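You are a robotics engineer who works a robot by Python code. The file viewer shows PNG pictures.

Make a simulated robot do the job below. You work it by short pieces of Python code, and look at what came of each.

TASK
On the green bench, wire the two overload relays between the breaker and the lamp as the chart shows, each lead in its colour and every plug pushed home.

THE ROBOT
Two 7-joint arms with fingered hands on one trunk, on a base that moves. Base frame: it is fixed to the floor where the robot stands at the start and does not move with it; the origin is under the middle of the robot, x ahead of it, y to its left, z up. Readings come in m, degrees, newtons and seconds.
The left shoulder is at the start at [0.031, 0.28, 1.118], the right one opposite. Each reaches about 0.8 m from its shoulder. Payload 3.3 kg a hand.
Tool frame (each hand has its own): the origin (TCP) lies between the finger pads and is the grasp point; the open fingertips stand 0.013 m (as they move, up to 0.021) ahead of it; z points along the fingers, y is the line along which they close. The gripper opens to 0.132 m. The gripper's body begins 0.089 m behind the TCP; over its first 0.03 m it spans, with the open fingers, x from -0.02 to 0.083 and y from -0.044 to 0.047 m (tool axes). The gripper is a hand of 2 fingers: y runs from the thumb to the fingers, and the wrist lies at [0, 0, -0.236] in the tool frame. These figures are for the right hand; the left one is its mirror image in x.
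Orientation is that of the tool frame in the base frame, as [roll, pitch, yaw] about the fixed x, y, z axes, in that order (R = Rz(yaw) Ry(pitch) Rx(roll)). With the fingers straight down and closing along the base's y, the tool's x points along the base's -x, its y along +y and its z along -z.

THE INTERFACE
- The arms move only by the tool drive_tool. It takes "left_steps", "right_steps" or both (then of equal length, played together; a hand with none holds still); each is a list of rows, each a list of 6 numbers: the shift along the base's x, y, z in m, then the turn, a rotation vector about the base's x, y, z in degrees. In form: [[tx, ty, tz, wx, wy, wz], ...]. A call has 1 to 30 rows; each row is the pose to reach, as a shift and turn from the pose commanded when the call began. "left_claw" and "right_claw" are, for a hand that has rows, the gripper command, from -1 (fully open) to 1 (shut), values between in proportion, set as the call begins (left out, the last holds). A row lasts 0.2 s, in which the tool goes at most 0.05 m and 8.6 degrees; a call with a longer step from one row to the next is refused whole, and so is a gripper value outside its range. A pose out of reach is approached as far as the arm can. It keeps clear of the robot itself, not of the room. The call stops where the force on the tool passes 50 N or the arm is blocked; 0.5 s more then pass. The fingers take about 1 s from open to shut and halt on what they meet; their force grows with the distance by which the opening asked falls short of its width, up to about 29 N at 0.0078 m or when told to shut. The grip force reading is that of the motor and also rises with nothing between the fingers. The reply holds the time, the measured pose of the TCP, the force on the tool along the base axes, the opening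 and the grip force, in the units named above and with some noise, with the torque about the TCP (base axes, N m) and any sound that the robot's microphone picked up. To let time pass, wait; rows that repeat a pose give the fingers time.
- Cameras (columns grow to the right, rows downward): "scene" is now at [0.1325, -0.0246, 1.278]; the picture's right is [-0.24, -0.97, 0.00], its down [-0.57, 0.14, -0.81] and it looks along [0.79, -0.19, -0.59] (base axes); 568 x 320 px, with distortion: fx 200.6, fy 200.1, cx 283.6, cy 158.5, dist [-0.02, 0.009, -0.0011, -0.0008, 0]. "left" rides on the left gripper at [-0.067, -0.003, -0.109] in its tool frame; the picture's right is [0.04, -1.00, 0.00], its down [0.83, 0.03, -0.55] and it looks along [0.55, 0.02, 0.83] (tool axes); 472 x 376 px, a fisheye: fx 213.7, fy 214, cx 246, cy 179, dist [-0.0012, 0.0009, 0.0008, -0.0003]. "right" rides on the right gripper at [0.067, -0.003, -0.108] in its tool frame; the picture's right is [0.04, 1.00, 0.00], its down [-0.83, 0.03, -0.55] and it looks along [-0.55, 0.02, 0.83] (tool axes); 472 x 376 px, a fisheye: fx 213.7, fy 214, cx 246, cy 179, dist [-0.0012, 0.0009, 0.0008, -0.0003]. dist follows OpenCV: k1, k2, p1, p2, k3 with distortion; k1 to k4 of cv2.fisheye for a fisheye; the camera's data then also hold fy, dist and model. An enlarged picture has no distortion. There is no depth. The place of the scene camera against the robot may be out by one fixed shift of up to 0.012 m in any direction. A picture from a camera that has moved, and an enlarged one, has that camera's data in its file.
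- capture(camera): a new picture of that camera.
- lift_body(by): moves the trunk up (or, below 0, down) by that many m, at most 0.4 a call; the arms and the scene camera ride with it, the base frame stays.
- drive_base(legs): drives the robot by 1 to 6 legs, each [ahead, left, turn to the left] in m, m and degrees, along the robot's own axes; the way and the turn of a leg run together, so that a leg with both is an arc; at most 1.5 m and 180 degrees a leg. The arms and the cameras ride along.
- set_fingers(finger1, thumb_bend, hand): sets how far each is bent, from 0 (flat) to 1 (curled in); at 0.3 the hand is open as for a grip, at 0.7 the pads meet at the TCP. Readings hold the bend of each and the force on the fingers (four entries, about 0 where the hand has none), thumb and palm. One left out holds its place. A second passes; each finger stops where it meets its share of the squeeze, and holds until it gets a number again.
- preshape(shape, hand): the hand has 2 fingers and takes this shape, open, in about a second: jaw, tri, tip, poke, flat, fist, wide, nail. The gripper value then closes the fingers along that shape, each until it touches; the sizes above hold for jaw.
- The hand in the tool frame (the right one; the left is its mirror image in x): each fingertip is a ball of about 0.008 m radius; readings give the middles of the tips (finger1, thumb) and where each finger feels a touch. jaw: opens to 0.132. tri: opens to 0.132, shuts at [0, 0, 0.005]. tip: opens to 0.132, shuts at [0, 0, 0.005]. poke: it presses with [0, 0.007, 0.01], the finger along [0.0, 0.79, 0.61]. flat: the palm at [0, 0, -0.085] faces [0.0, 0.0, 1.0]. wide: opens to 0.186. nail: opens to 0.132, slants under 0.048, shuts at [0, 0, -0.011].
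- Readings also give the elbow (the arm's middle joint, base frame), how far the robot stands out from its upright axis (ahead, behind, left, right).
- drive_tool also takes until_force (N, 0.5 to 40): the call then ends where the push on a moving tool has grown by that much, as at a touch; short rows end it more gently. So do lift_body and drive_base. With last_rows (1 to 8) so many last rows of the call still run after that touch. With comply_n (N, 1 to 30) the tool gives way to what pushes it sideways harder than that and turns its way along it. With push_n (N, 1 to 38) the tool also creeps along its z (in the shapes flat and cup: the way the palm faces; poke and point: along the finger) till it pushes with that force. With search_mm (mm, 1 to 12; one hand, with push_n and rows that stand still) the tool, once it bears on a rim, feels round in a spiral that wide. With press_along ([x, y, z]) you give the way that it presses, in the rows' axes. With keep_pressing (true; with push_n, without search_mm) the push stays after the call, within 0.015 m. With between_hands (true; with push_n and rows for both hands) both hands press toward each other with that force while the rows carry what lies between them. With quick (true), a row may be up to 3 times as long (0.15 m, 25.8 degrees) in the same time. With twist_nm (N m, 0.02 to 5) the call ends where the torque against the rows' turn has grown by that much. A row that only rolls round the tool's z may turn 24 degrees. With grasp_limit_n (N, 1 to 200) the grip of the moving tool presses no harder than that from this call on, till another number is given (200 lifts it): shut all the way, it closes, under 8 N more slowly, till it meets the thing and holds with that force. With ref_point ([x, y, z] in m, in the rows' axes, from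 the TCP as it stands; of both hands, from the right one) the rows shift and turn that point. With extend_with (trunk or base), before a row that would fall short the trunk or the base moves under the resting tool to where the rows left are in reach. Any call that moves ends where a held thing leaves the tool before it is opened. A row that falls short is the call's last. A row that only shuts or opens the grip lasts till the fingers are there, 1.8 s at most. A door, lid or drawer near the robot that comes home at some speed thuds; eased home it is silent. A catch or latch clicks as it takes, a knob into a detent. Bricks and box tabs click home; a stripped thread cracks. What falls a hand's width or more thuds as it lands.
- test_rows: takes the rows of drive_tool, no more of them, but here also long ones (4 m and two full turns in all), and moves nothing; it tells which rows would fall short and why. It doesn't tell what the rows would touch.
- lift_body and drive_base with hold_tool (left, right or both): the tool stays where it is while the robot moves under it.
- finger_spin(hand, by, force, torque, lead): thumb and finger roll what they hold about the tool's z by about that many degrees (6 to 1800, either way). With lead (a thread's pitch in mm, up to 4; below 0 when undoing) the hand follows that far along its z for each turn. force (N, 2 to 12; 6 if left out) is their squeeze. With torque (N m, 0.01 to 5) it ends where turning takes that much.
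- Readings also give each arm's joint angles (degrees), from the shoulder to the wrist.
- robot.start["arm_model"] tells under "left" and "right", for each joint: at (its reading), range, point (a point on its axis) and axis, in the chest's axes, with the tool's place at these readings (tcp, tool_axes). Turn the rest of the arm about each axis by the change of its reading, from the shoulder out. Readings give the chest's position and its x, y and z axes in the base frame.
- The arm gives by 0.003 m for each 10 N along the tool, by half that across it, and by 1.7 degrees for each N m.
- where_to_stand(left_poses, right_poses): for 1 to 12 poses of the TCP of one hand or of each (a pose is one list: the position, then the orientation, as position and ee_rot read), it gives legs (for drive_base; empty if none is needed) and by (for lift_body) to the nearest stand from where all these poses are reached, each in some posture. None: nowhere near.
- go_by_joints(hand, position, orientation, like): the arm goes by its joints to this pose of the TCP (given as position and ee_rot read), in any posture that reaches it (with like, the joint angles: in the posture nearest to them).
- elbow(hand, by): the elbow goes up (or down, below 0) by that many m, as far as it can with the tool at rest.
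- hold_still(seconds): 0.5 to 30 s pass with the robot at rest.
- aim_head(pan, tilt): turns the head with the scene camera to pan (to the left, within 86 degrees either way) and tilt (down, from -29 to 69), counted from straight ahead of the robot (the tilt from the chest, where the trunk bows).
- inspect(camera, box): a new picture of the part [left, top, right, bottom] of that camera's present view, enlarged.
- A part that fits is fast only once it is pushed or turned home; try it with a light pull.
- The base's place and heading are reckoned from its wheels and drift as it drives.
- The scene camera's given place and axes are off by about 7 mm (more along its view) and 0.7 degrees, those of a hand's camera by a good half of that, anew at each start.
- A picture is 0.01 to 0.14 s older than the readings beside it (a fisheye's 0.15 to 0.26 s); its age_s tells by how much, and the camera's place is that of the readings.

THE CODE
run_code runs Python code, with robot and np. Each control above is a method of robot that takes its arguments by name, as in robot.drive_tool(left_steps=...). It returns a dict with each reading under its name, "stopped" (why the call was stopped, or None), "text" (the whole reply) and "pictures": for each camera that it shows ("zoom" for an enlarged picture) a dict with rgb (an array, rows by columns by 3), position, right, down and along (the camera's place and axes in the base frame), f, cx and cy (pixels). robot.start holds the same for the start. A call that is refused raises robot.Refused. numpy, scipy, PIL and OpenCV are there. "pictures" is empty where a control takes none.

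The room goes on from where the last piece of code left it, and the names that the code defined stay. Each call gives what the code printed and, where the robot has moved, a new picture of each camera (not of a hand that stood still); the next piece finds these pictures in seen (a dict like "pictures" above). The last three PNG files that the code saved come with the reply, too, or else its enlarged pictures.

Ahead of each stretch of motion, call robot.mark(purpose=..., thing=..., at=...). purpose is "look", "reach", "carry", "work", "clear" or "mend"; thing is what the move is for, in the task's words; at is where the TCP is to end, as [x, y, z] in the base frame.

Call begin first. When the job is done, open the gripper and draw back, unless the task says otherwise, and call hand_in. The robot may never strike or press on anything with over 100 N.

Request:
begin()

```text
The code runs in /workdir/runs/start0.
time: 0.0
left_position: [0.3864, 0.1356, 1.0056]
left_ee_rot: [-180.0, 0.0, -180.0]
left_ft_force: [-0.6, 0.5, -0.2]
left_ft_torque: [0.01, 0.0, -0.01]
left_grip_width: 0.1317
left_finger_force: 0.0
left_shape: jaw
left_bend: [0.3, 0.3]
left_finger forces: [0.0, 0.0, 0.0, 0.0, 0.1, 0.1]
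left_fingertips: [[0.0006, 0.0738, 0.0054], [0.0011, -0.0744, 0.005]]
left_joint angles: [132.7, 11.2, -104.6, 91.0, -83.7, 38.5, -103.1]
left_elbow: [0.2602, 0.3098, 1.2959]
right_position: [0.3773, -0.1571, 1.0151]
right_ee_rot: [179.9, 0.0, 180.0]
right_ft_force: [-0.5, 0.0, 0.6]
right_ft_torque: [0.02, 0.0, 0.0]
right_grip_width: 0.1318
right_finger_force: 0.1
right_shape: jaw
right_bend: [0.3, 0.3]
right_finger forces: [0.0, 0.0, 0.0, 0.1, 0.0, 0.1]
right_fingertips: [[-0.0007, 0.0738, 0.0049], [0.0, -0.0742, 0.005]]
right_joint angles: [135.3, 15.1, -105.2, 95.2, -83.7, 40.0, 76.8]
right_elbow: [0.2499, -0.331, 1.3059]
trunk travel left (down, up): [-0.4, 0.361]
robot x, y, heading: [0.0008, -0.002, 0.2]
stands out: [0.478, 0.28, 0.371, 0.392]
chest position: [0.0152, 0.0005, 1.1192]
chest axes: [[0.9984, 0.0, -0.056], [0.0, 1.0, 0.0001], [0.056, -0.0001, 0.9984]]
head pan, tilt: [-13.6, 35.7]
at 0 s; pictures: scene, right, left
```

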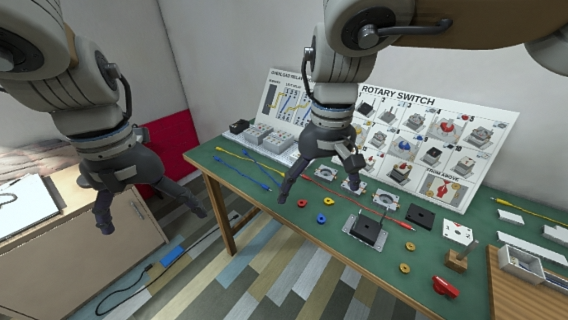

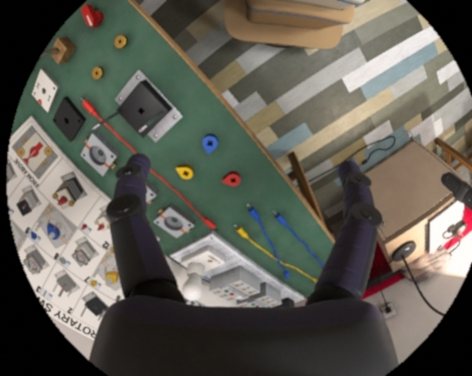

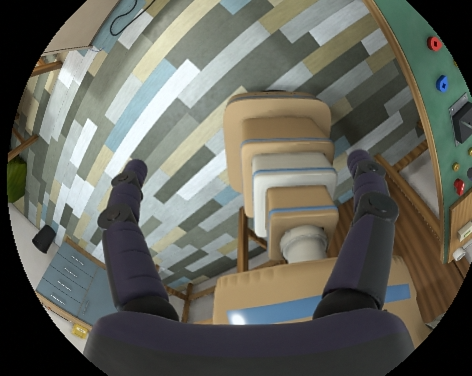

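```python
import json
print(robot.start.keys())
for k,v in robot.start['pictures'].items():
    print(k,{a:b for a,b in v.items() if a!='rgb'})
print(robot.start['arm_model'])
r=robot.inspect(camera='scene',box=[205,55,335,200])
r=robot.inspect(camera='scene',box=[250,60,320,135])
r=robot.inspect(camera='right',box=[170,190,340,326])
```

```text
dict_keys(['stopped', 'text', 'time', 'left_position', 'left_ee_rot', 'left_ft_force', 'left_ft_torque', 'left_grip_width', 'left_finger_force', 'left_shape', 'left_bend', 'left_finger forces', 'left_fingertips', 'left_joint angles', 'left_elbow', 'right_position', 'right_ee_rot', 'right_ft_force', 'right_ft_torque', 'right_grip_width', 'right_finger_force', 'right_shape', 'right_bend', 'right_finger forces', 'right_fingertips', 'right_joint angles', 'right_elbow', 'trunk travel left (down, up)', 'robot x, y, heading', 'stands out', 'chest position', 'chest axes', 'head pan, tilt', 'pictures', 'arm_model'])
scene {'position': array([ 0.1325, -0.0246,  1.278 ]), 'right': array([-2.352e-01, -9.719e-01,  8.000e-04]), 'down': array([-0.5701,  0.1373, -0.81  ]), 'along': array([ 0.7872, -0.191 , -0.5864]), 'f': 200.6, 'cx': 283.6, 'cy': 158.5, 'fy': 200.1, 'dist': array([-0.02  ,  0.009 , -0.0011, -0.0008,  0.    ]), 'model': 'radial', 'age_s': 0.017}
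right {'position': array([ 0.3118, -0.1581,  1.1242]), 'right': array([-4.200e-02,  9.991e-01, -1.000e-04]), 'down': array([0.8323, 0.035 , 0.5532]), 'along': array([ 0.5528,  0.023 , -0.833 ]), 'f': 213.7, 'cx': 246.0, 'cy': 179.0, 'fy': 214.0, 'dist': array([-0.0012,  0.0009,  0.0008, -0.0003]), 'model': 'fisheye', 'age_s': 0.185}
left {'position': array([0.4545, 0.1339, 1.1125]), 'right': array([-0.0406, -0.9992, -0.0015]), 'down': array([-0.832 ,  0.0331,  0.5538]), 'along': array([-0.5534,  0.0237, -0.8326]), 'f': 213.7, 'cx': 246.0, 'cy': 179.0, 'fy': 214.0, 'dist': array([-0.0012,  0.0009,  0.0008, -0.0003]), 'model': 'fisheye', 'age_s': 0.196}
{'left': {'at': [132.69, 11.18, -104.56, 91.05, -83.72, 38.54, -103.05], 'range': [[-66.0, 170.0], [-23.0, 147.0], [-147.0, 147.0], [2.0, 144.0], [-84.0, 84.0], [-115.0, 115.0], [-172.0, 172.0]], 'point': [[0.0155, 0.2143, 0.0008], [0.0155, 0.2804, 0.0007], [0.0783, 0.2973, 0.0591], [0.2334, 0.31, 0.1937], [0.3124, 0.1263, 0.199], [0.3586, 0.1362, 0.1463], [0.3618, 0.1362, 0.0914]], 'axis': [[0.0, -1.0, 0.0001], [-0.681, 0.0001, 0.7323], [-0.7184, -0.194, -0.668], [0.6235, 0.2464, -0.742], [-0.7239, -0.1766, -0.6669], [-0.2254, 0.9742, -0.0133], [-0.0589, 0.0, 0.9983]], 'slides': [False, False, False, False, False, False, False], 'tcp': [0.3725, 0.1362, -0.0896], 'tool_axes': [[-0.9983, 0.0, -0.0589], [0.0, 1.0, 0.0], [0.0589, 0.0, -0.9983]]}, 'right': {'at': [135.26, 15.08, -105.24, 95.17, -83.7, 39.97, 76.75], 'range': [[-66.0, 170.0], [-23.0, 147.0], [-147.0, 147.0], [2.0, 144.0], [-84.0, 84.0], [-115.0, 115.0], [-172.0, 172.0]], 'point': [[0.0155, -0.214, 0.0008], [0.0155, -0.2801, 0.0008], [0.0746, -0.3028, 0.061], [0.2229, -0.3294, 0.2012], [0.3025, -0.146, 0.2072], [0.3499, -0.1565, 0.1557], [0.3531, -0.1566, 0.1008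]], 'axis': [[0.0, -1.0, 0.0001], [0.7131, -0.0001, -0.7011], [0.6769, -0.2601, 0.6885], [-0.64, 0.2539, 0.7252], [0.7069, -0.1752, 0.6853], [0.229, 0.9733, 0.0126], [0.0588, -0.0009, -0.9983]], 'slides': [False, False, False, False, False, False, False], 'tcp': [0.3638, -0.1567, -0.0803], 'tool_axes': [[-0.9983, 0.0002, -0.0588], [0.0003, 1.0, -0.0009], [0.0588, -0.0009, -0.9983]]}}
at 0 s; pictures: 002_zoom.png, 003_zoom.png, 004_zoom.png
```

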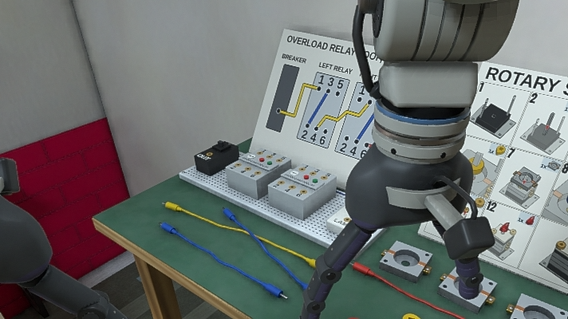

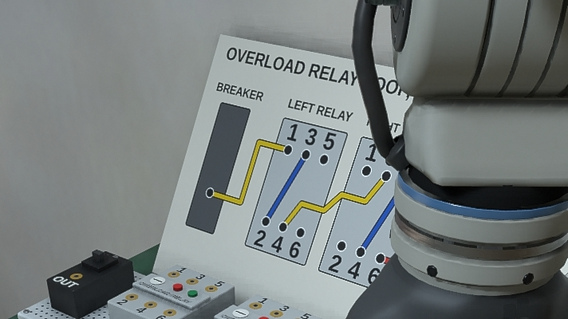

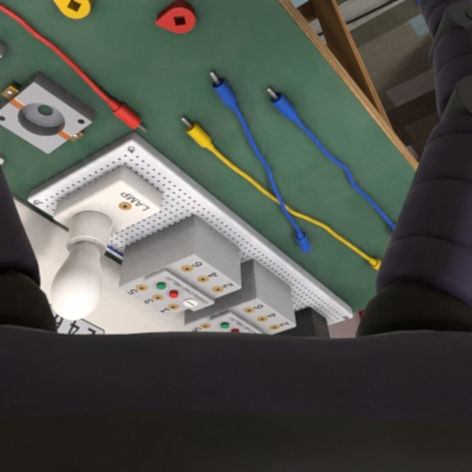

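```python
import cv2, numpy as np
from PIL import Image
from scipy.spatial.transform import Rotation as Rot
def cam_R(p): return np.array([p['right'],p['down'],p['along']]).T
def ray(p,uv):
    uv=np.array(uv,float).reshape(-1,1,2)
    K=np.array([[p['f'],0,p['cx']],[0,p.get('fy',p['f']),p['cy']],[0,0,1.]])
    m=p.get('model')
    if m=='fisheye':
        d=np.array(p['dist'],float)
        xy=(uv.reshape(-1,2)-[p['cx'],p['cy']])/[K[0,0],K[1,1]]
        td=np.linalg.norm(xy,axis=1); t=td.copy()
        for i in range(10): t=td/(1+d[0]*t**2+d[1]*t**4+d[2]*t**6+d[3]*t**8)
        v=np.c_[xy/np.maximum(td,1e-9)[:,None]*np.sin(t)[:,None],np.cos(t)]
    else:
        d=np.array(p['dist'],float) if 'dist' in p and p['dist'] is not None else np.zeros(5)
        xy=cv2.undistortPoints(uv,K,d).reshape(-1,2)
        v=np.c_[xy,np.ones(len(xy))]
    v=v@cam_R(p).T
    v/=np.linalg.norm(v,axis=1)[:,None]
    return v if len(v)>1 else v[0]
def proj(p,P):
    P=np.array(P,float).reshape(-1,3)
    c=(P-p['position'])@cam_R(p)
    fx,fy=p['f'],p.get('fy',p['f'])
    if p.get('model')=='fisheye':
        d=p['dist']; r=np.linalg.norm(c[:,:2],axis=1); t=np.arctan2(r,c[:,2])
        td=t*(1+d[0]*t**2+d[1]*t**4+d[2]*t**6+d[3]*t**8)
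        xy=c[:,:2]/np.maximum(r,1e-9)[:,None]*td[:,None]
        o=xy*[fx,fy]+[p['cx'],p['cy']]
    else:
        d=np.array(p['dist'],float) if 'dist' in p and p['dist'] is not None else np.zeros(5)
        K=np.array([[fx,0,p['cx']],[0,fy,p['cy']],[0,0,1.]])
        o=cv2.projectPoints(c,np.zeros(3),np.zeros(3),K,d)[0].reshape(-1,2)
    return o if len(o)>1 else o[0]
def onz(p,uv,z):
    v=ray(p,uv); o=np.array(p['position'])
    if v.ndim==1: return o+v*(z-o[2])/v[2]
    return o+v*((z-o[2])/v[:,2])[:,None]
def tri(obs):
    A=np.zeros((3,3));b=np.zeros(3)
    for p,uv in obs:
        v=ray(p,uv);M=np.eye(3)-np.outer(v,v);A+=M;b+=M@np.array(p['position'])
    X=np.linalg.solve(A,b)
    res=[np.linalg.norm(np.cross(X-p['position'],ray(p,uv))) for p,uv in obs]
    return X,np.round(res,4)
np.set_printoptions(precision=4,suppress=True,linewidth=150)
def Z(cam,box):
    return robot.inspect(camera=cam,box=list(box))['pictures']['zoom']
z1=Z('scene',[205,55,335,200]); print({a:b for a,b in z1.items() if a!='rgb'})
z3=Z('right',[170,190,340,326])
za=Z('scene',[400,170,568,320])
zb=Z('scene',[270,140,450,300])
zc=Z('right',[20,0,260,240])
S=robot.start['pictures']
# blue plug tip
print(tri([(z1,(286,298)),(z3,(269,91))]))
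print(tri([(z1,(357,266)),(z3,(142,128))]))
print(tri([(S['scene'],(302,203)),(S['right'],(232,179))]))
print(tri([(S['scene'],(321,218)),(S['right'],(210,143))]))
print(tri([(S['scene'],(405,268)),(S['right'],(120,41))]))
```

```text
{'position': array([ 0.1325, -0.0246,  1.278 ]), 'right': array([-0.2352, -0.9719,  0.0008]), 'down': array([-0.5701,  0.1373, -0.81  ]), 'along': array([ 0.7872, -0.191 , -0.5864]), 'f': 438.4, 'cx': 313.6, 'cy': 227.6, 'age_s': 0.017}
(array([ 0.5846, -0.0929,  0.8237]), array([0.0011, 0.0011]))
(array([ 0.585 , -0.198 ,  0.8666]), array([0.0038, 0.0038]))
(array([ 0.5146, -0.1738,  0.8196]), array([0.0003, 0.0003]))
(array([ 0.4489, -0.2084,  0.8203]), array([0.0005, 0.0005]))
(array([ 0.2781, -0.344 ,  0.8173]), array([0.0026, 0.0026]))
at 0 s; pictures: 007_zoom.png, 008_zoom.png, 009_zoom.png
```

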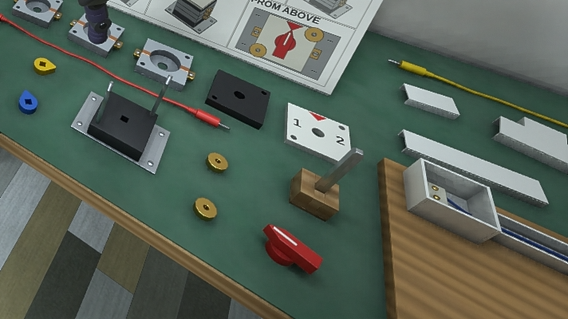

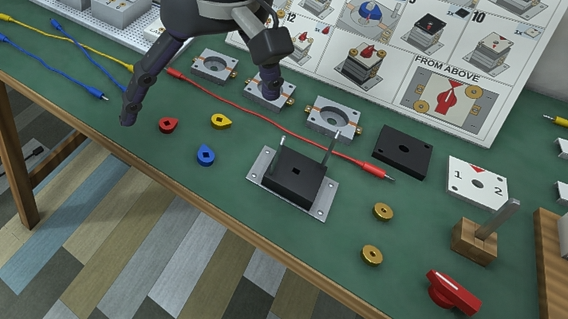

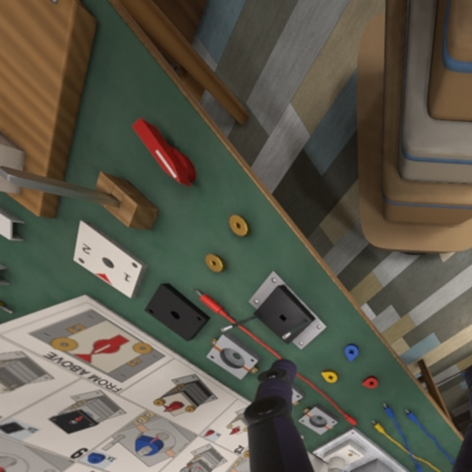

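```python
zt=0.815
for uv in [(183,154),(260,205),(350,262),(440,316),(222,135)]:
    print(uv,onz(S['scene'],uv,zt))
print('edge from right cam',[onz(S['right'],uv,zt) for uv in [(140,8),(250,140),(330,236)]])
print('yellow2',onz(za,(391,62),zt+0.004),onz(za,(560,122),zt+.003))
print('red',onz(zb,(393,180),zt+0.004),onz(zb,(165,69),zt+.003))
robot.mark(purpose='look',thing='the second yellow lead on the green bench',at=[0.3773,-0.1571,1.0151])
r=robot.aim_head(pan=-72,tilt=36)
print(r['text'])
S2=r['pictures']
```

```text
(183, 154) [0.88   0.2155 0.815 ]
(260, 205) [ 0.54   -0.0512  0.815 ]
(350, 262) [ 0.3212 -0.2284  0.815 ]
(440, 316) [ 0.187  -0.3439  0.815 ]
(222, 135) [1.0053 0.0617 0.815 ]
edge from right cam [array([ 0.231, -0.313,  0.815]), array([ 0.4436, -0.1464,  0.815 ]), array([0.6676, 0.0523, 0.815 ])]
yellow2 [ 0.3896 -0.748   0.819 ] [ 0.2625 -0.8502  0.818 ]
red [ 0.3526 -0.4342  0.819 ] [ 0.6393 -0.209   0.818 ]
time: 1.7
left_position: [0.3868, 0.1355, 1.0055]
left_ee_rot: [-180.0, 0.0, -180.0]
left_ft_force: [0.5, 0.3, -0.2]
left_ft_torque: [-0.04, 0.0, -0.01]
left_grip_width: 0.1317
left_finger_force: 0.1
left_shape: jaw
left_bend: [0.3, 0.3]
left_finger forces: [0.1, 0.0, 0.0, 0.0, 0.1, 0.0]
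left_fingertips: [[0.0006, 0.0738, 0.0054], [0.0011, -0.0744, 0.005]]
left_joint angles: [132.7, 11.1, -104.7, 90.8, -83.7, 38.6, -103.3]
left_elbow: [0.2584, 0.3084, 1.298]
right_position: [0.3778, -0.157, 1.0149]
right_ee_rot: [179.9, 0.0, 180.0]
right_ft_force: [0.6, 0.4, 0.0]
right_ft_torque: [-0.02, 0.01, -0.04]
right_grip_width: 0.1318
right_finger_force: 0.0
right_shape: jaw
right_bend: [0.3, 0.3]
right_finger forces: [0.0, 0.0, 0.0, 0.0, 0.0, 0.0]
right_fingertips: [[-0.0007, 0.0738, 0.0049], [0.0, -0.0742, 0.005]]
right_joint angles: [135.2, 15.0, -105.3, 94.9, -83.7, 40.0, 76.6]
right_elbow: [0.2479, -0.3299, 1.3062]
trunk travel left (down, up): [-0.4, 0.361]
robot x, y, heading: [0.0008, -0.002, 0.2]
stands out: [0.478, 0.28, 0.371, 0.391]
chest position: [0.0151, 0.0005, 1.1192]
chest axes: [[0.9984, 0.0, -0.0559], [0.0, 1.0, 0.0002], [0.0559, -0.0002, 0.9984]]
head pan, tilt: [-72.0, 36.0]
at 2 s; pictures: scene
```

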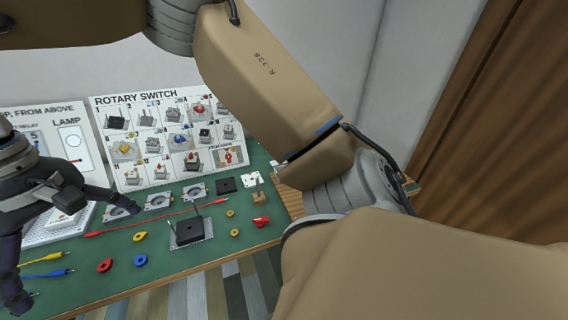

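```python
zd=Z('scene',[0,95,110,190])
ze=Z('scene',[0,190,130,310])
zf=Z('scene',[200,140,430,270])
print({a:b for a,b in zd.items() if a!='rgb'})
```

```text
{'position': array([ 0.0634, -0.0989,  1.2777]), 'right': array([-0.9511, -0.3087,  0.0037]), 'down': array([-0.1847,  0.5593, -0.8082]), 'along': array([ 0.2474, -0.7694, -0.5889]), 'f': 665.5, 'cx': 981.8, 'cy': 212.3, 'age_s': 0.035}
at 2 s; pictures: 012_zoom.png, 013_zoom.png, 014_zoom.png
```

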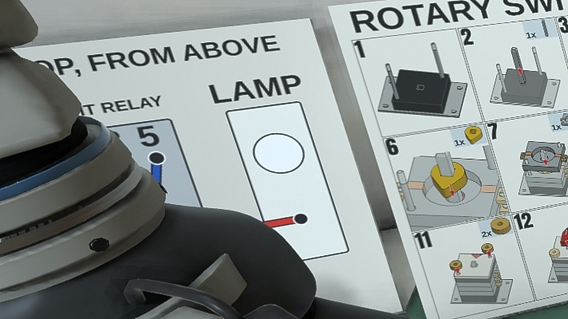

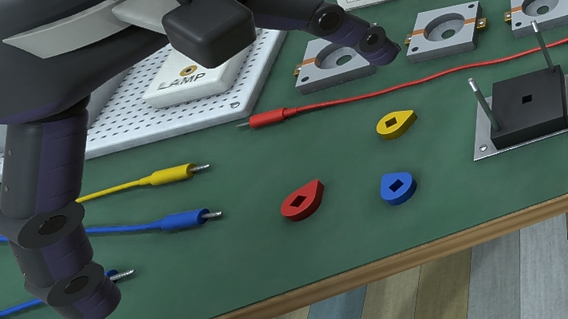

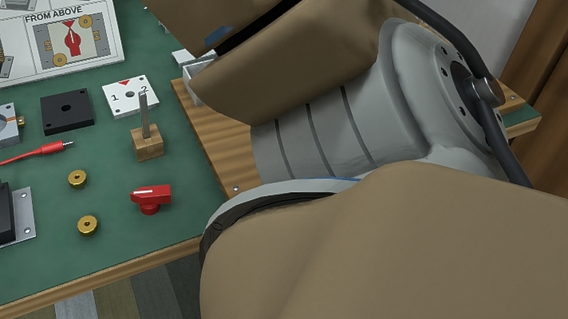

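```python
th=np.radians(-51.1)
U=np.array([np.cos(th),np.sin(th),0]);V=np.array([-np.sin(th),np.cos(th),0]);W=np.array([0,0,1.])
B=np.array([U,V,W])
def tb(P): return np.array(P)@B.T
def fb(p): return np.array(p)@B
sc=S['scene']
print('floor things')
for n,uv in dict(cabcorner=(168,243),cab2=(70,315),adapter=(172,256),cord=(100,315),cord2=(150,270),leg=(233,252)).items(): print(n,tb(onz(sc,uv,0)))
print('left 1',tri([(z1,(256,181)),(z1,(256,181))]) if 0 else '')
zt=0.812
for n,uv in dict(boardFL=(179,176),boardFR=(330,246),y_l=(165,205),y_r=(315,262),b1_l=(161,224),b1_r=(286,298),b2_l=(224,210),corner=(93,219),chartBL=(250,150)).items(): print(n,tb(onz(z1,uv,zt+.004)))
for n,uv in dict(boardFL=(353,316),boardFR=(131,133),boardBR=(27,196),y_l=(378,264),y_r=(183,121),b1_r=(268,90),b2_r=(212,73),b2_l=(306,248),red=(145,129)).items(): print(n,tb(onz(z3,uv,zt+.004)))
print('lamp socket',tb(tri([(z3,(124,206)),(ze,(187,71))])[0]),tri([(z3,(124,206)),(ze,(187,71))])[1])
print('R2',tri([(z3,(219,289)),(z1,(282,184))]))
print('R2',tb(tri([(z3,(219,289)),(z1,(282,184))])[0]))
print('chart top R',tb(onz(zd,(309,19),1.02)), 'chart bottom R',tb(onz(zd,(404,312),0.812)))
print('y2',tb(onz(za,(391,62),zt+0.004)),tb(onz(za,(560,122),zt+.003)))
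print('red',tb(onz(zb,(393,180),zt+0.004)))
print('bench far right', tb(onz(zf,(541,118),zt)))
zg=Z('left',[90,140,190,240])
zh=Z('right',[90,140,190,240])
```

```text
floor things
cabcorner [0.2278 1.1857 0.    ]
cab2 [-0.2894  1.1919  0.    ]
adapter [ 0.197   1.0754 -0.    ]
cord [-0.1964  1.0679  0.    ]
cord2 [0.0677 1.0973 0.    ]
leg [0.4592 0.7821 0.    ]
left 1 
boardFL [0.5827 0.8196 0.816 ]
boardFR [0.5836 0.4213 0.816 ]
y_l [0.4929 0.749  0.816 ]
y_r [0.5348 0.4161 0.816 ]
b1_l [0.4488 0.7024 0.816 ]
b1_r [0.4441 0.4005 0.816 ]
b2_l [0.5503 0.6457 0.816 ]
corner [0.3822 0.8151 0.816 ]
chartBL [0.7664 0.7873 0.816 ]
boardFL [0.5754 0.8345 0.816 ]
boardFR [0.5788 0.3716 0.816 ]
boardBR [0.7343 0.3783 0.816 ]
y_l [0.4887 0.7296 0.816 ]
y_r [0.5286 0.3885 0.816 ]
b1_r [0.4432 0.403  0.816 ]
b2_r [0.4718 0.3572 0.816 ]
b2_l [0.5428 0.6452 0.816 ]
red [0.5644 0.3754 0.816 ]
lamp socket [0.4807 0.2883 0.9756] [0.0034 0.0034]
R2 (array([ 0.7862, -0.1267,  0.8934]), array([0.0004, 0.0004]))
R2 [0.5923 0.5323 0.8934]
chart top R [1.035  0.4145 1.02  ] chart bottom R [0.7577 0.3473 0.812 ]
y2 [ 0.8315 -0.1682  0.816 ] [ 0.8312 -0.3323  0.815 ]
red [0.5623 0.0012 0.816 ]
bench far right [ 0.3958 -0.6075  0.812 ]
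at 2 s; pictures: 015_zoom.png, 016_zoom.png
```

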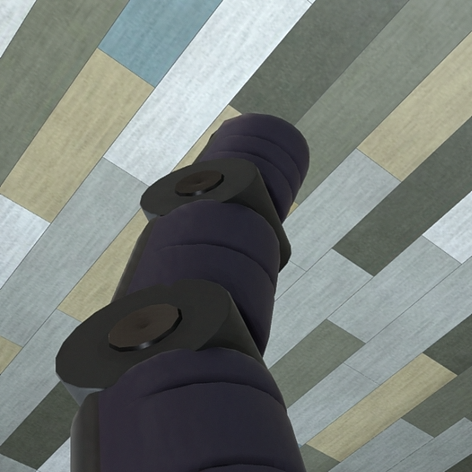

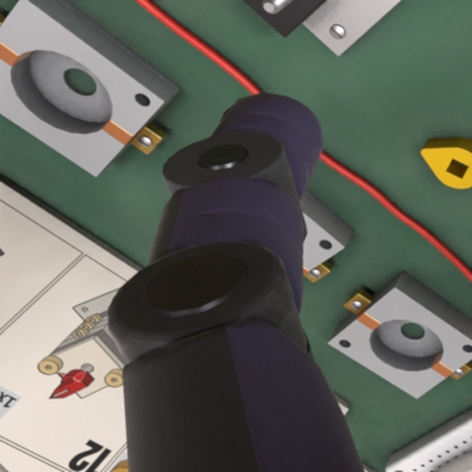

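```python
L=S['left']
for n,uv,z in [('basefront',(280,92),0.05),('basefront',(280,97),0.2),('baseL',(225,105),0.2),('baseR',(331,108),0.2),('col1',(286,141),0.4),('col2',(290,167),0.6),('col3',(300,207),0.78),('chest',(320,308),1.1),('leg',(432,228),0)]:
    print(n,onz(L,uv,z),tb(onz(L,uv,z)))
print('base from right cam',[ (z,onz(zc,(372,247),z),onz(zc,(440,250),z)) for z in (0.1,0.2,0.3)])
zi=Z('left',[200,70,380,330])
zj=Z('left',[330,100,470,300])
def Rtool(az,tilt,cam_up,hand):
    # az: bench azimuth (deg from +U toward +V) the fingers point to; tilt from straight down
    a=np.radians(az);t=np.radians(tilt)
    h=np.cos(a)*U+np.sin(a)*V
    z=np.sin(t)*h-np.cos(t)*W
    up=np.cos(t)*h+np.sin(t)*W
    c=up if cam_up else -up
    x=c if hand=='right' else -c
    return np.array([x,np.cross(z,x),z]).T
def rpy(R): return Rot.from_matrix(R).as_euler('xyz',degrees=True)
def Rm(e): return Rot.from_euler('xyz',e,degrees=True).as_matrix()
P=fb([0.83,-0.195,0.822])
for t in (30,45,55):
    pose=list(P)+list(rpy(Rtool(90,t,True,'right')))
    r=robot.where_to_stand(right_poses=[pose]); print(t,r['text'])
```

```text
basefront [ 0.2578 -0.0251  0.05  ] [0.1814 0.1849 0.05  ]
basefront [ 0.2633 -0.0028  0.2   ] [0.1675 0.2031 0.2   ]
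baseL [0.235 0.235 0.2  ] [-0.0353  0.3304  0.2   ]
baseR [ 0.2189 -0.2413  0.2   ] [0.3252 0.0188 0.2   ]
col1 [0.1415 0.0014 0.4   ] [0.0878 0.111  0.4   ]
col2 [0.1495 0.023  0.6   ] [0.076  0.1307 0.6   ]
col3 [0.1582 0.0325 0.78  ] [0.0741 0.1435 0.78  ]
chest [0.4206 0.1233 1.1   ] [0.1682 0.4048 1.1   ]
leg [-1.0184 -1.8707  0.    ] [ 0.8163 -1.9673  0.    ]
base from right cam [(0.1, array([ 0.2505, -0.2064,  0.1   ]), array([0.2484, 0.108 , 0.1   ])), (0.2, array([ 0.2565, -0.2017,  0.2   ]), array([0.2546, 0.082 , 0.2   ])), (0.3, array([ 0.2625, -0.1969,  0.3   ]), array([0.2608, 0.0561, 0.3   ]))]
30 legs: [[0.15, -0.15, 0.0]]
by: 0.0
45 legs: [[0.0, -0.225, 0.0]]
by: 0.0
55 legs: [[0.075, -0.225, 0.0]]
by: 0.0
at 2 s; pictures: scene, 017_zoom.png, 018_zoom.png
```

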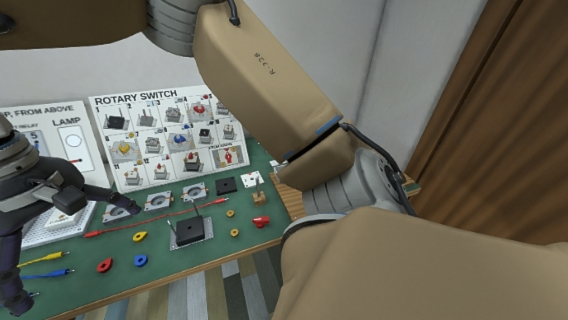

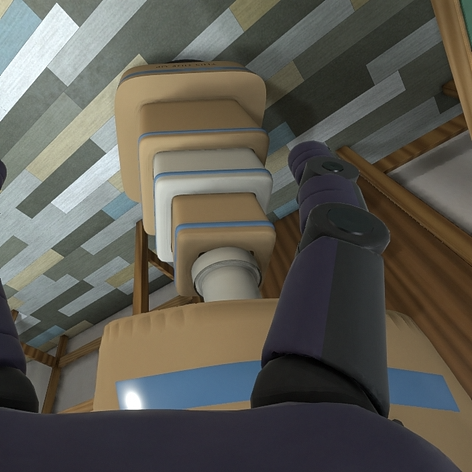

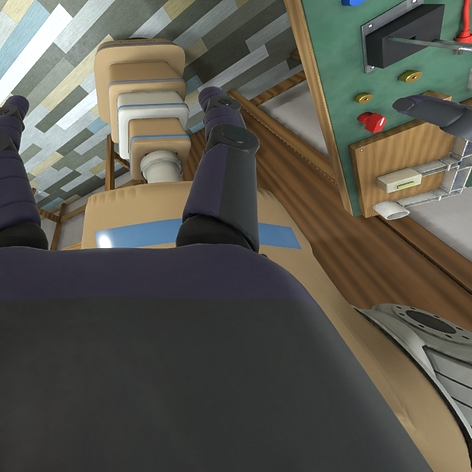

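```python
from scipy.optimize import least_squares
AM=robot.start['arm_model']
def fk_chest(hand,q):
    m=AM[hand]; R=np.eye(3); t=np.zeros(3); pts=[]
    for i in range(7):
        p=np.array(m['point'][i]); a=np.array(m['axis'][i]); a=a/np.linalg.norm(a)
        pts.append(R@p+t)
        Ri=Rot.from_rotvec(a*np.radians(q[i]-m['at'][i])).as_matrix()
        t=t+R@(p-Ri@p); R=R@Ri
    return R@np.array(m['tcp'])+t, R@np.array(m['tool_axes']).T, np.array(pts)
def chest_of(r): return np.array(r['chest position']),np.array(r['chest axes']).T
def fk(hand,q,ch):
    p,R,pts=fk_chest(hand,q); return ch[0]+ch[1]@p, ch[1]@R, ch[0]+pts@ch[1].T
ch0=chest_of(robot.start)
print(fk('right',AM['right']['at'],ch0)[:2])
def chest_at(u,v,head,dz=0):
    # base at bench coords u,v, heading deg left of the bench normal
    a=th+np.radians(head); Rz=Rot.from_euler('z',a).as_matrix()
    return fb([u,v,0])+Rz@np.array([0.016,0,1.119+dz]), Rz@Rot.from_euler('y',3.2,degrees=True).as_matrix()
def ik(hand,P,R,ch,q0,w=0.0003):
    lo,hi=np.array(AM[hand]['range']).T
    q0=np.clip(q0,lo+1,hi-1)
    def f(q):
        p,Rr,_=fk(hand,q,ch)
        return np.r_[(p-P)*10,Rot.from_matrix(Rr@R.T).as_rotvec()*2,w*(q-q0)*0.1]
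    s=least_squares(f,q0,bounds=(lo,hi),x_scale=30,max_nfev=60)
    return s.x,np.linalg.norm(s.fun[:3])/10,np.degrees(np.linalg.norm(s.fun[3:6])/2)
def ik_all(hand,P,R,ch,n=12,seed=0):
    rs=np.random.RandomState(seed); lo,hi=np.array(AM[hand]['range']).T; out=[]
    for i in range(n):
        q0=np.array([rs.uniform(10,130),rs.uniform(0,80),rs.uniform(-110,20),rs.uniform(30,110),rs.uniform(-60,60),rs.uniform(-90,90),rs.uniform(-160,160)])
        q,e,ea=ik(hand,P,R,ch,q0)
        if e<0.002 and ea<1: out.append(q)
    return out
for uv in [(241,208),(243,270),(190,290),(20,75),(60,62)]: print(uv,onz(L,uv,0),tb(onz(L,uv,0)))
ch=chest_at(0.16,-0.11,51.3)
for t in (45,55):
  for q in ik_all('right',fb([0.83,-0.195,0.822]),Rtool(90,t,True,'right'),ch): print(t,q.round(0),tb(fk('right',q,ch)[2][3]))
print('pitch',tb(onz(z3,[(187,268),(202,279),(219,289),(141,288),(157,298),(173,308),(124,206)],0.87)))
print('pitch',tb(onz(z1,[(282,184),(295,190),(307,196),(241,166),(252,170),(263,175),(208,151)],0.87)))
```

```text
(array([ 0.3739, -0.1562,  1.0186]), array([[-1.    ,  0.0002,  0.0028],
       [ 0.0002,  1.    , -0.0008],
       [-0.0028, -0.0008, -1.    ]]))
(241, 208) [-0.5241  0.2099  0.    ] [-0.4925 -0.276   0.    ]
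(243, 270) [-1.3235  0.2365  0.    ] [-1.0151 -0.8815  0.    ]
(190, 290) [-1.8023  0.8775  0.    ] [-1.8147 -0.8516  0.    ]
(20, 75) [0.728  1.8396 0.    ] [-0.9744  1.7218  0.    ]
(60, 62) [0.654  1.3117 0.    ] [-0.6102  1.3327  0.    ]
45 [ -48.  116.  -42.   72.   61.   34. -164.] [ 0.6711 -0.3527  1.1711]
45 [ 77.  97. -97.  78. -37.  42. 137.] [ 0.622  -0.4491  1.1178]
45 [  2. 104. -49.  81.   5.  45. 162.] [ 0.6355 -0.4253  1.1657]
45 [ -37.  113.  -41.   76.   48.   39. -172.] [ 0.6623 -0.3724  1.1775]
45 [ -37.  113.  -41.   76.   48.   39. -172.] [ 0.6623 -0.3724  1.1775]
45 [ -37.  113.  -41.   76.   48.   39. -172.] [ 0.6623 -0.3724  1.1775]
45 [ -37.  113.  -41.   76.   48.   39. -172.] [ 0.6623 -0.3724  1.1775]
45 [ -8.  73.  28.  64. -82.  20. 110.] [ 0.6251 -0.4285  1.0417]
55 [ -40.  101.  -32.   68.   52.   46. -172.] [ 0.6518 -0.4062  1.1316]
55 [  78.   97. -111.   75.  -11.   52.  148.] [ 0.6186 -0.4529  1.1118]
55 [ 33.  97. -79.  75.  11.  52. 162.] [ 0.6276 -0.442   1.1271]
55 [ -40.  101.  -32.   68.   52.   46. -172.] [ 0.6518 -0.4062  1.1316]
55 [ 36.  97. -81.  75.  10.  52. 161.] [ 0.6269 -0.443   1.1263]
55 [ -40.  101.  -32.   68.   52.   46. -172.] [ 0.6518 -0.4062  1.1316]
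55 [ -40.  101.  -32.   68.   52.   46. -172.] [ 0.6518 -0.4062  1.1316]
55 [ -40.  101.  -32.   68.   52.   46. -172.] [ 0.6518 -0.4062  1.1316]
55 [-14.  73.  24.  59. -73.  36. 106.] [ 0.6205 -0.4345  1.0417]
pitch [[0.6209 0.5166 0.87  ]
 [0.6216 0.5434 0.87  ]
 [0.6193 0.571  0.87  ]
 [0.6859 0.5191 0.87  ]
 [0.686  0.5462 0.87  ]
 [0.6861 0.5745 0.87  ]
 [0.6021 0.3993 0.87  ]]
pitch [[0.6228 0.5598 0.87  ]
 [0.6209 0.5273 0.87  ]
 [0.618  0.4975 0.87  ]
 [0.6267 0.6697 0.87  ]
 [0.628  0.641  0.87  ]
 [0.6264 0.6106 0.87  ]
 [0.6318 0.7718 0.87  ]]
at 2 s; pictures: none, as the robot has not moved
```

```python
def brief(r,hands=('right',)):
    s=f"t={r['time']} stopped={r['stopped']} base={r['robot x, y, heading']}"
    for h in hands:
        s+=f"\n {h}: uvz={tb(r[h+'_position'])} rpy={r[h+'_ee_rot']} F(uvz)={tb(r[h+'_ft_force']).round(1)} T={tb(r[h+'_ft_torque']).round(2)} w={r[h+'_grip_width']} gf={r[h+'_finger_force']} ff={r[h+'_finger forces']} tips={r[h+'_fingertips']}\n   q={r[h+'_joint angles']} elbow={tb(r[h+'_elbow'])}"
    extra=[l for l in r['text'].split('\n') if not l.startswith(('left_','right_','time:','trunk travel','robot x','stands out','chest ','head pan','at '))]
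    print(s,'\n ',extra)
robot.mark(purpose='reach',thing='the far yellow lead',at=list(fb([0.83,-0.195,0.822])))
r=robot.aim_head(pan=-32,tilt=38)
r=robot.drive_base(legs=[[0.02,-0.19,0]])
brief(r,('right','left')); last=r
S3=r['pictures']
print(proj(S3['scene'],fb([[0.83,-0.17,0.82],[0.83,-0.52,0.82]])))
```

```text
t=4.7 stopped=None base=[0.0216, -0.1893, -0.2]
 right: uvz=[0.5178 0.0974 1.0155] rpy=[-179.9, -0.1, -179.8] F(uvz)=[0.3 0.1 0.1] T=[-0.02  0.01 -0.01] w=0.1318 gf=0.1 ff=[0.0, 0.0, 0.0, 0.0, 0.1, 0.0] tips=[[-0.0007, 0.0738, 0.0049], [0.0, -0.0742, 0.005]]
   q=[135.3, 14.8, -105.2, 94.9, -83.8, 40.1, 76.7] elbow=[ 0.5725 -0.113   1.3051]
 left: uvz=[0.2933 0.2884 1.0055] rpy=[-179.9, 0.0, -179.9] F(uvz)=[-0.4  0.1  1. ] T=[-0.01 -0.    0.01] w=0.1317 gf=0.1 ff=[0.1, 0.1, 0.1, 0.1, 0.0, 0.0] tips=[[0.0006, 0.0738, 0.0054], [0.0011, -0.0744, 0.005]]
   q=[132.7, 11.5, -104.6, 91.3, -83.7, 38.5, -103.2] elbow=[0.0775 0.2959 1.2962] 
  []
Traceback (most recent call last):
  File "code8", line 13, in <module>
    print(proj(S3['scene'],fb([[0.83,-0.17,0.82],[0.83,-0.52,0.82]])))
               ~~^^^^^^^^^
KeyError: 'scene'
at 5 s; pictures: scene, right, left
```

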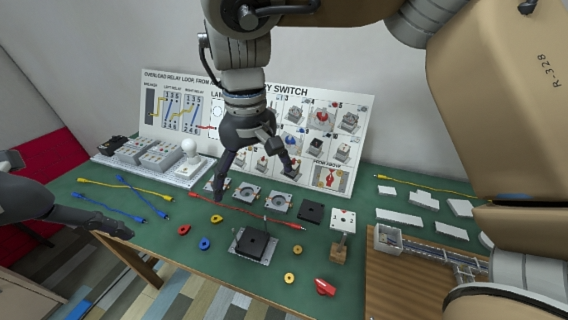

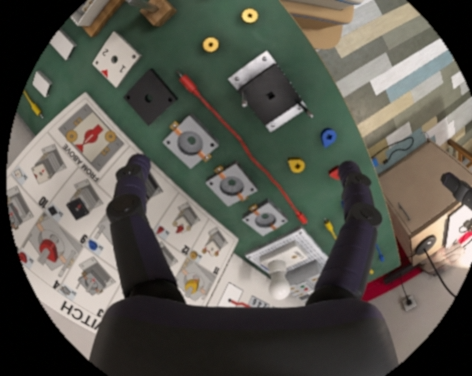

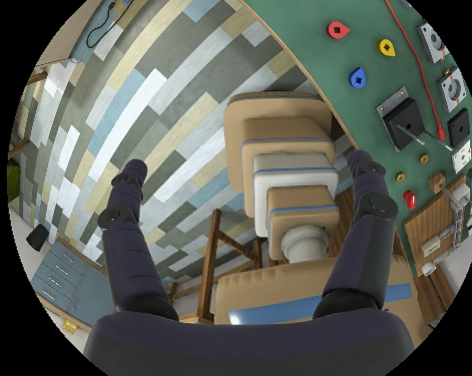

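```python
S3=dict(seen)
zk=Z('scene',[135,65,225,145])
zl=Z('scene',[365,155,480,225])
zm=Z('right',[8,70,68,130])
```

```text
at 5 s; pictures: 026_zoom.png, 027_zoom.png, 028_zoom.png
```

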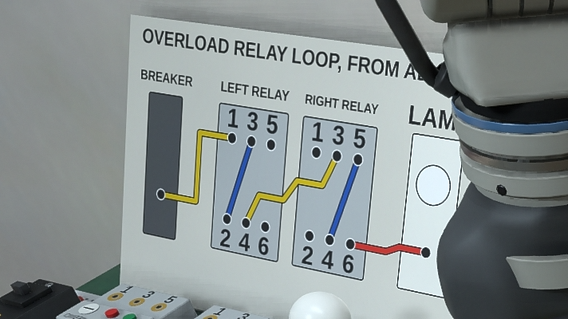

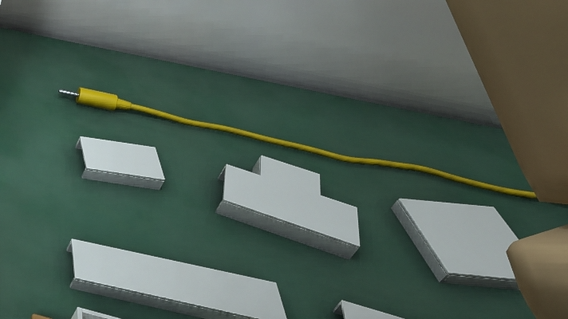

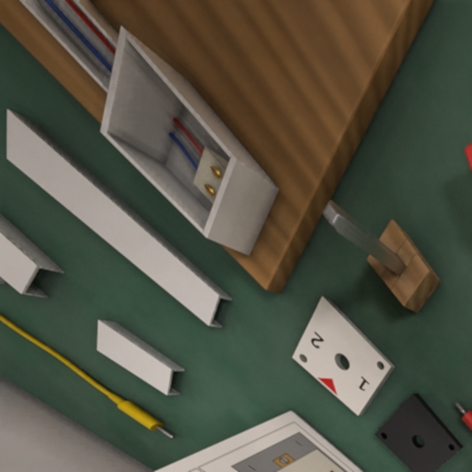

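```python
zt=0.812
for n,a,b in [('tip',(59,91),(174,437)),('front',(80,96),(157,425)),('back',(117,103),(122,404)),('relief',(132,107),(108,394))]:
    X,res=tri([(zl,a),(zm,b)]); print(n,tb(X),res,tb(onz(zl,a,zt+.005)),tb(onz(zm,b,zt+.005)))
print('cable',tb(onz(zl,[(220,127),(350,159),(410,167),(535,195)],zt+.002)))
print('wall',tb(onz(zl,[(0,28),(250,77),(500,125)],zt)))
print('covers',tb(onz(zl,[(81,137),(157,147),(262,156),(320,173),(400,198),(493,207)],zt+.01)))
print('chart corner',tb(onz(zm,(290,411),zt)),tb(onz(S3['scene'],(347,200),zt)))
for z in (0.95,1.0,1.05): print(z,tb(onz(S3['scene'],(375,95),z)))
print('chart top right',tri([(S3['scene'],(375,95)),(S['scene'],(519,113))]), tb(tri([(S3['scene'],(375,95)),(S['scene'],(519,113))])[0]))
print('chart1 top left',tb(tri([(zk,(131,15)),(z1,(283,28))])[0]))
print('bulb',tb(tri([(S3['scene'],(189,144)),(z3,(77,294))])[0]))
print('spindle top',tb(tri([(za,(357,152)),(zm,(330,207))])[0]))
zn=Z('scene',[368,165,402,187])
```

```text
tip [ 0.8473 -0.1666  0.8127] [0.001 0.001] [ 0.8403 -0.1652  0.817 ] [ 0.8437 -0.1643  0.817 ]
front [ 0.8468 -0.1815  0.8127] [0.0012 0.0012] [ 0.8397 -0.1799  0.817 ] [ 0.8435 -0.1792  0.817 ]
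back [ 0.8464 -0.2068  0.8152] [0.0022 0.0022] [ 0.8407 -0.2055  0.817 ] [ 0.8477 -0.2069  0.817 ]
relief [ 0.8448 -0.2168  0.8161] [0.0024 0.0024] [ 0.8398 -0.2157  0.817 ] [ 0.8474 -0.2177  0.817 ]
cable [[ 0.8423 -0.2753  0.814 ]
 [ 0.8379 -0.3562  0.814 ]
 [ 0.8431 -0.3934  0.814 ]
 [ 0.8419 -0.4647  0.814 ]]
wall [[ 0.9109 -0.1211  0.812 ]
 [ 0.9123 -0.3057  0.812 ]
 [ 0.9148 -0.4689  0.812 ]]
covers [[ 0.7892 -0.1781  0.822 ]
 [ 0.7965 -0.2275  0.822 ]
 [ 0.8112 -0.2946  0.822 ]
 [ 0.8069 -0.3286  0.822 ]
 [ 0.7997 -0.3731  0.822 ]
 [ 0.811  -0.4277  0.822 ]]
chart corner [ 0.717  -0.1019  0.812 ] [ 0.7056 -0.0917  0.812 ]
0.95 [ 1.2366 -0.1391  0.95  ]
1.0 [ 1.0882 -0.124   1.    ]
1.05 [ 0.9397 -0.109   1.05  ]
chart top right (array([ 0.4647, -0.7393,  1.0722]), array([0.0023, 0.0023])) [ 0.8671 -0.1026  1.0722]
chart1 top left [0.8938 0.7803 1.0642]
bulb [0.696  0.4416 0.9006]
spindle top [ 0.525  -0.0892  0.9031]
at 5 s; pictures: 029_zoom.png
```

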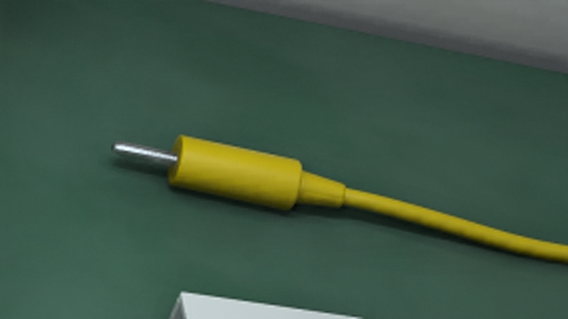

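```python
from scipy.spatial.transform import Slerp
from scipy.interpolate import CubicSpline, PchipInterpolator
def pose(hand,r=None):
    r=r or last
    return np.array(r[hand+'_position'],float),Rm(r[hand+'_ee_rot'])
def claw(w): return float(np.clip(1-w/0.066,-1,1))
def dense_path(hand,ways,start=None):
    # ways: list of (P,R); smooth curve through them
    P0,R0=start or pose(hand)
    Ps=[P0]+[np.array(w[0],float) for w in ways]; Rs=[R0]+[w[1] for w in ways]
    d=[max(np.linalg.norm(Ps[i+1]-Ps[i])/0.04,np.degrees(Rot.from_matrix(Rs[i+1]@Rs[i].T).magnitude())/7.5,0.3) for i in range(len(ways))]
    s=np.r_[0,np.cumsum(d)]
    fP=PchipInterpolator(s,np.array(Ps)) if len(Ps)>2 else (lambda t: Ps[0]+np.outer(np.array(t)/s[-1],Ps[1]-Ps[0]))
    fR=Slerp(s,Rot.from_matrix(np.array(Rs)))
    return s[-1],fP,fR,P0,R0
def ease(n,e=0.25):
    t=(np.arange(n)+0.5)/n
    v=np.minimum(1,np.minimum(0.35+0.65*t/ (e*0.6),0.2+0.8*(1-t)/e))
    c=np.cumsum(v); return c/c[-1]
def rows_n(dp,n):
    T,fP,fR,P0,R0=dp
    t=np.clip(ease(n)*T,0,T)
    Ps=fP(t); Rs=fR(t)
    rows=np.c_[Ps-P0,np.degrees((Rs*Rot.from_matrix(R0).inv()).as_rotvec())]
    dP=np.linalg.norm(np.diff(np.r_[[P0],Ps],axis=0),axis=1).max()
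    Ra=Rot.concatenate([Rot.from_matrix(R0),Rs]); dR=np.degrees((Ra[1:]*Ra[:-1].inv()).magnitude()).max()
    return rows,dP,dR,Ps,Rs.as_matrix()
def plan(vmax=0.045,wmax=8.3,nmin=1,**ways):
    dps={h:dense_path(h,w) for h,w in ways.items()}
    for n in range(nmin,91):
        o={h:rows_n(dp,n) for h,dp in dps.items()}
        if all(x[1]<=vmax and x[2]<=wmax for x in o.values()): break
    return {h:dict(rows=x[0],P=x[3],R=x[4]) for h,x in o.items()}
def test(pl):
    r=robot.test_rows(**{h+'_steps':p['rows'].round(5).tolist() for h,p in pl.items()}); print(len(list(pl.values())[0]['rows']),'rows:',r['text'])
def run(pl,**kw):
    global last
    last=robot.drive_tool(**{h+'_steps':p['rows'].round(5).tolist() for h,p in pl.items()},**kw)
    brief(last,tuple(pl.keys())); return last
def hand_pts(hand,P,R,w=0.03):
    # spheres (centre, radius) that cover the hand
    s=1 if hand=='right' else -1
    y=w/2+0.008
    L_=[([0,sg*y,0.007],0.008) for sg in(1,-1)]+[([0,sg*y,-0.02],0.012) for sg in(1,-1)]+[([0,sg*(y+0.02),-0.05],0.016) for sg in(1,-1)]+[([0,sg*0.03,-0.1],0.022) for sg in(1,-1)]
    L_+=[([s*0.067,0,-0.108],0.024),([s*0.035,0,-0.115],0.02),([0,0,-0.125],0.042),([0,0,-0.17],0.045),([0,0,-0.236],0.06)]
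    return np.array([P+R@np.array(c) for c,_ in L_]),np.array([r_ for _,r_ in L_])
def box_d(X,lo,hi):
    X=tb(X);d=np.maximum(np.array(lo)-X,X-np.array(hi))
    return np.linalg.norm(np.maximum(d,0),axis=1)+np.minimum(d.max(axis=1),0)
def chart_d(X,v0,v1,ub,ut,zt_):
    X=tb(X);a=np.array([ub,0.812]);b=np.array([ut,zt_]);p=X[:,[0,2]]
    t=np.clip((p-a)@(b-a)/((b-a)@(b-a)),0,1);d2=np.linalg.norm(p-(a+t[:,None]*(b-a)),axis=1)
    dv=np.maximum(0,np.maximum(v0-X[:,1],X[:,1]-v1));return np.hypot(d2,dv)
OBS={'wall':lambda X:0.912-tb(X)[:,0],'bench':lambda X:box_d(X,[0.383,-0.61,0.7],[0.92,0.82,0.811]),
 'chart2':lambda X:chart_d(X,-0.105,0.33,0.71,0.868,1.072),'chart1':lambda X:chart_d(X,0.34,0.79,0.755,0.893,1.065),
 'spindle':lambda X:box_d(X,[0.505,-0.11,0.81],[0.545,-0.07,0.905]),'trunking':lambda X:box_d(X,[0.4,-0.6,0.81],[0.67,-0.16,0.88]),
 'switch':lambda X:box_d(X,[0.45,0.06,0.81],[0.54,0.18,0.895])}
def clear(pl,w=0.03):
    for h,p in pl.items():
        out={}
        for n,f in OBS.items():
            best=(9,0,0)
            for i,(P_,R_) in enumerate(zip(p['P'],p['R'])):
                X,rad=hand_pts(h,P_,R_,w); d=f(X)-rad
                if d.min()<best[0]: best=(round(float(d.min()),3),i,int(d.argmin()))
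            if best[0]<0.06: out[n]=best
        print(h,'clear',out)
last=r
Rg=Rtool(82,55,True,'right')
P0,R0=pose('right')
Rmid=Slerp([0,1],Rot.from_matrix([R0,Rg]))
pl=plan(right=[(fb([0.62,-0.14,1.02]),Rmid(0.42).as_matrix()),(fb([0.77,-0.225,0.95]),Rmid(0.82).as_matrix()),(fb([0.835,-0.215,0.865]),Rg)])
print(np.degrees(Rot.from_matrix(Rg@R0.T).as_rotvec())); test(pl); clear(pl)
```

```text
[  69.8715   19.3165 -134.5921]
22 rows: right hand would fall short: row 8, 9, 10, 11, 12, 13, 14, 15, 16, 17, 18, 19, 20, 21, 22 (row 8: joint 1, 5 at its end (1 is at the shoulder); short by 0.027 m and 7.0 degrees; another posture of the arm reaches the last pose; with extend_with the robot looks for a place from which the rows are in reach)
right fingertips at the last pose, as now bent (base frame): [[0.396, -0.847, 0.863], [0.321, -0.72, 0.863]]
right clear {'wall': (0.024, 21, 4), 'bench': (0.042, 21, 0)}
at 5 s; pictures: scene
```

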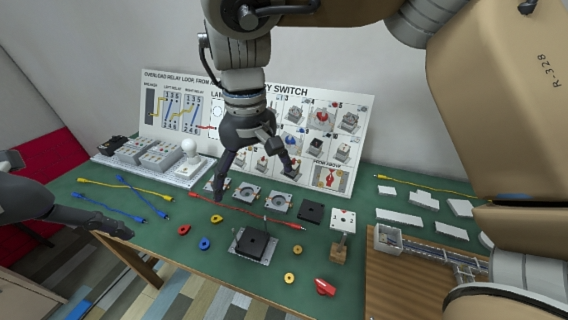

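```python
def qof(h,r=None): return np.array((r or last)[h+'_joint angles'],float)
def jpath(hand,qs,Pend,Rend,n=16,ch=None):
    ch=ch or chest_of(last); q0=qof(hand); P0,R0=pose(hand)
    qs=[q0]+list(qs); s=np.r_[0,np.cumsum([np.abs(qs[i+1]-qs[i]).max() for i in range(len(qs)-1)])]; s/=s[-1]
    f=PchipInterpolator(s,np.array(qs)) if len(qs)>2 else (lambda t:qs[0]+t*(qs[1]-qs[0]))
    a=fk(hand,qs[0],ch);b=fk(hand,qs[-1],ch); ways=[]
    for t in np.linspace(0,1,n+1)[1:]:
        p,R_,_=fk(hand,f(t),ch)
        p=p+(1-t)*(P0-a[0])+t*(Pend-b[0])
        dr=(1-t)*Rot.from_matrix(R0@a[1].T).as_rotvec()+t*Rot.from_matrix(Rend@b[1].T).as_rotvec()
        ways.append((p,Rot.from_rotvec(dr).as_matrix()@R_))
    return ways
ch=chest_of(last); Pg=fb([0.835,-0.22,0.87])
sols=ik_all('right',Pg,Rg,ch,n=30)
sols.sort(key=lambda q:q[0])
for q in sols: print(q.round(0),tb(fk('right',q,ch)[2][3]))
for seed in ([100,80,-110,80,-40,50,135],[60,85,-80,80,-20,50,145],[20,70,-20,70,-50,40,125]):
    q,e,ea=ik('right',Pg,Rg,ch,np.array(seed,float)); print(q.round(0),e,ea)
    ways=jpath('right',[q],Pg,Rg); print(tb([w[0] for w in ways[1::2]]))
    pl=plan(right=ways); test(pl); clear(pl)
```

```text
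[-38.  70.  58.  69. -75.  31. 117.] [ 0.5892 -0.4597  1.0497]
[-35.  69.  57.  68. -78.  29. 115.] [ 0.5906 -0.4568  1.0453]
[ -30.  109.  -59.   71.   72.   33. -157.] [ 0.6487 -0.3886  1.1721]
[-27.  68.  56.  65. -84.  24. 112.] [ 0.5943 -0.4493  1.0353]
[-27.  68.  56.  65. -84.  24. 112.] [ 0.5943 -0.4493  1.0353]
[-27.  68.  56.  65. -84.  24. 112.] [ 0.5943 -0.4493  1.0353]
[ -10.  108.  -66.   76.   57.   40. -166.] [ 0.6338 -0.4108  1.1789]
[   3.  107.  -71.   78.   47.   43. -172.] [ 0.6247 -0.4233  1.1798]
[   3.  107.  -71.   78.   47.   43. -172.] [ 0.6247 -0.4233  1.1798]
[   3.  107.  -71.   78.   47.   43. -172.] [ 0.6247 -0.4233  1.1798]
[   3.  107.  -71.   78.   47.   43. -172.] [ 0.6247 -0.4233  1.1798]
[   3.  107.  -71.   78.   47.   43. -172.] [ 0.6247 -0.4233  1.1798]
[   3.  107.  -71.   78.   47.   43. -172.] [ 0.6247 -0.4233  1.1798]
[   3.  107.  -71.   78.   47.   43. -172.] [ 0.6247 -0.4233  1.1798]
[   3.  107.  -71.   78.   47.   43. -172.] [ 0.6247 -0.4233  1.1798]
[ 34. 107. -84.  82.  20.  48. 172.] [ 0.6019 -0.4526  1.1707]
[ 44. 107. -87.  83.  11.  49. 167.] [ 0.5957 -0.4602  1.1643]
[ 57. 107. -92.  83.  -1.  49. 160.] [ 0.5891 -0.4684  1.1536]
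[ 59. 107. -93.  83.  -4.  49. 158.] [ 0.5878 -0.4699  1.151 ]
[  82.  107. -102.   82.  -26.   47.  146.] [ 0.5809 -0.4779  1.1254]
[  99.  108. -108.   79.  -41.   45.  137.] 6.311807506225465e-08 2.6902731252087014e-05
[[ 0.5457  0.1024  1.009 ]
 [ 0.5831  0.1004  1.0003]
 [ 0.6286  0.0878  0.9873]
 [ 0.6791  0.0613  0.9691]
 [ 0.7305  0.0179  0.9458]
 [ 0.7772 -0.0438  0.9191]
 [ 0.8138 -0.1238  0.8924]
 [ 0.835  -0.22    0.87  ]]
22 rows: every row is in reach
right fingertips at the last pose, as now bent (base frame): [[0.393, -0.85, 0.868], [0.317, -0.723, 0.868]]
right clear {'wall': (0.017, 15, 12), 'bench': (0.047, 21, 0), 'chart2': (-0.018, 14, 6)}
[ 67. 107. -96.  83. -12.  49. 154.] 8.036234173301598e-08 5.472212932213686e-05
[[ 0.5239  0.1113  0.9927]
 [ 0.5457  0.119   0.9738]
 [ 0.5843  0.115   0.9534]
 [ 0.6364  0.0931  0.9288]
 [ 0.6952  0.0481  0.9012]
 [ 0.7526 -0.0219  0.8764]
 [ 0.801  -0.114   0.8629]
 [ 0.835  -0.22    0.87  ]]
24 rows: every row is in reach
right fingertips at the last pose, as now bent (base frame): [[0.393, -0.85, 0.868], [0.317, -0.723, 0.868]]
right clear {'wall': (0.024, 23, 4), 'bench': (0.04, 19, 1), 'chart2': (-0.033, 15, 10), 'switch': (0.049, 8, 1)}
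[-27.  68.  56.  65. -84.  24. 112.] 4.840983279500432e-07 0.00011542757468819545
[[ 0.4538  0.1253  0.9965]
 [ 0.4407  0.1458  1.0006]
 [ 0.4831  0.1546  0.995 ]
 [ 0.5624  0.1355  0.9623]
 [ 0.6518  0.076   0.9109]
 [ 0.7302 -0.0196  0.8659]
 [ 0.7903 -0.1285  0.8505]
 [ 0.835  -0.22    0.87  ]]
28 rows: every row is in reach
right fingertips at the last pose, as now bent (base frame): [[0.393, -0.85, 0.868], [0.317, -0.723, 0.868]]
right clear {'wall': (0.024, 27, 4), 'bench': (0.028, 22, 0), 'chart2': (-0.036, 16, 12), 'trunking': (0.052, 19, 7), 'switch': (0.046, 13, 1)}
at 5 s; pictures: scene
```

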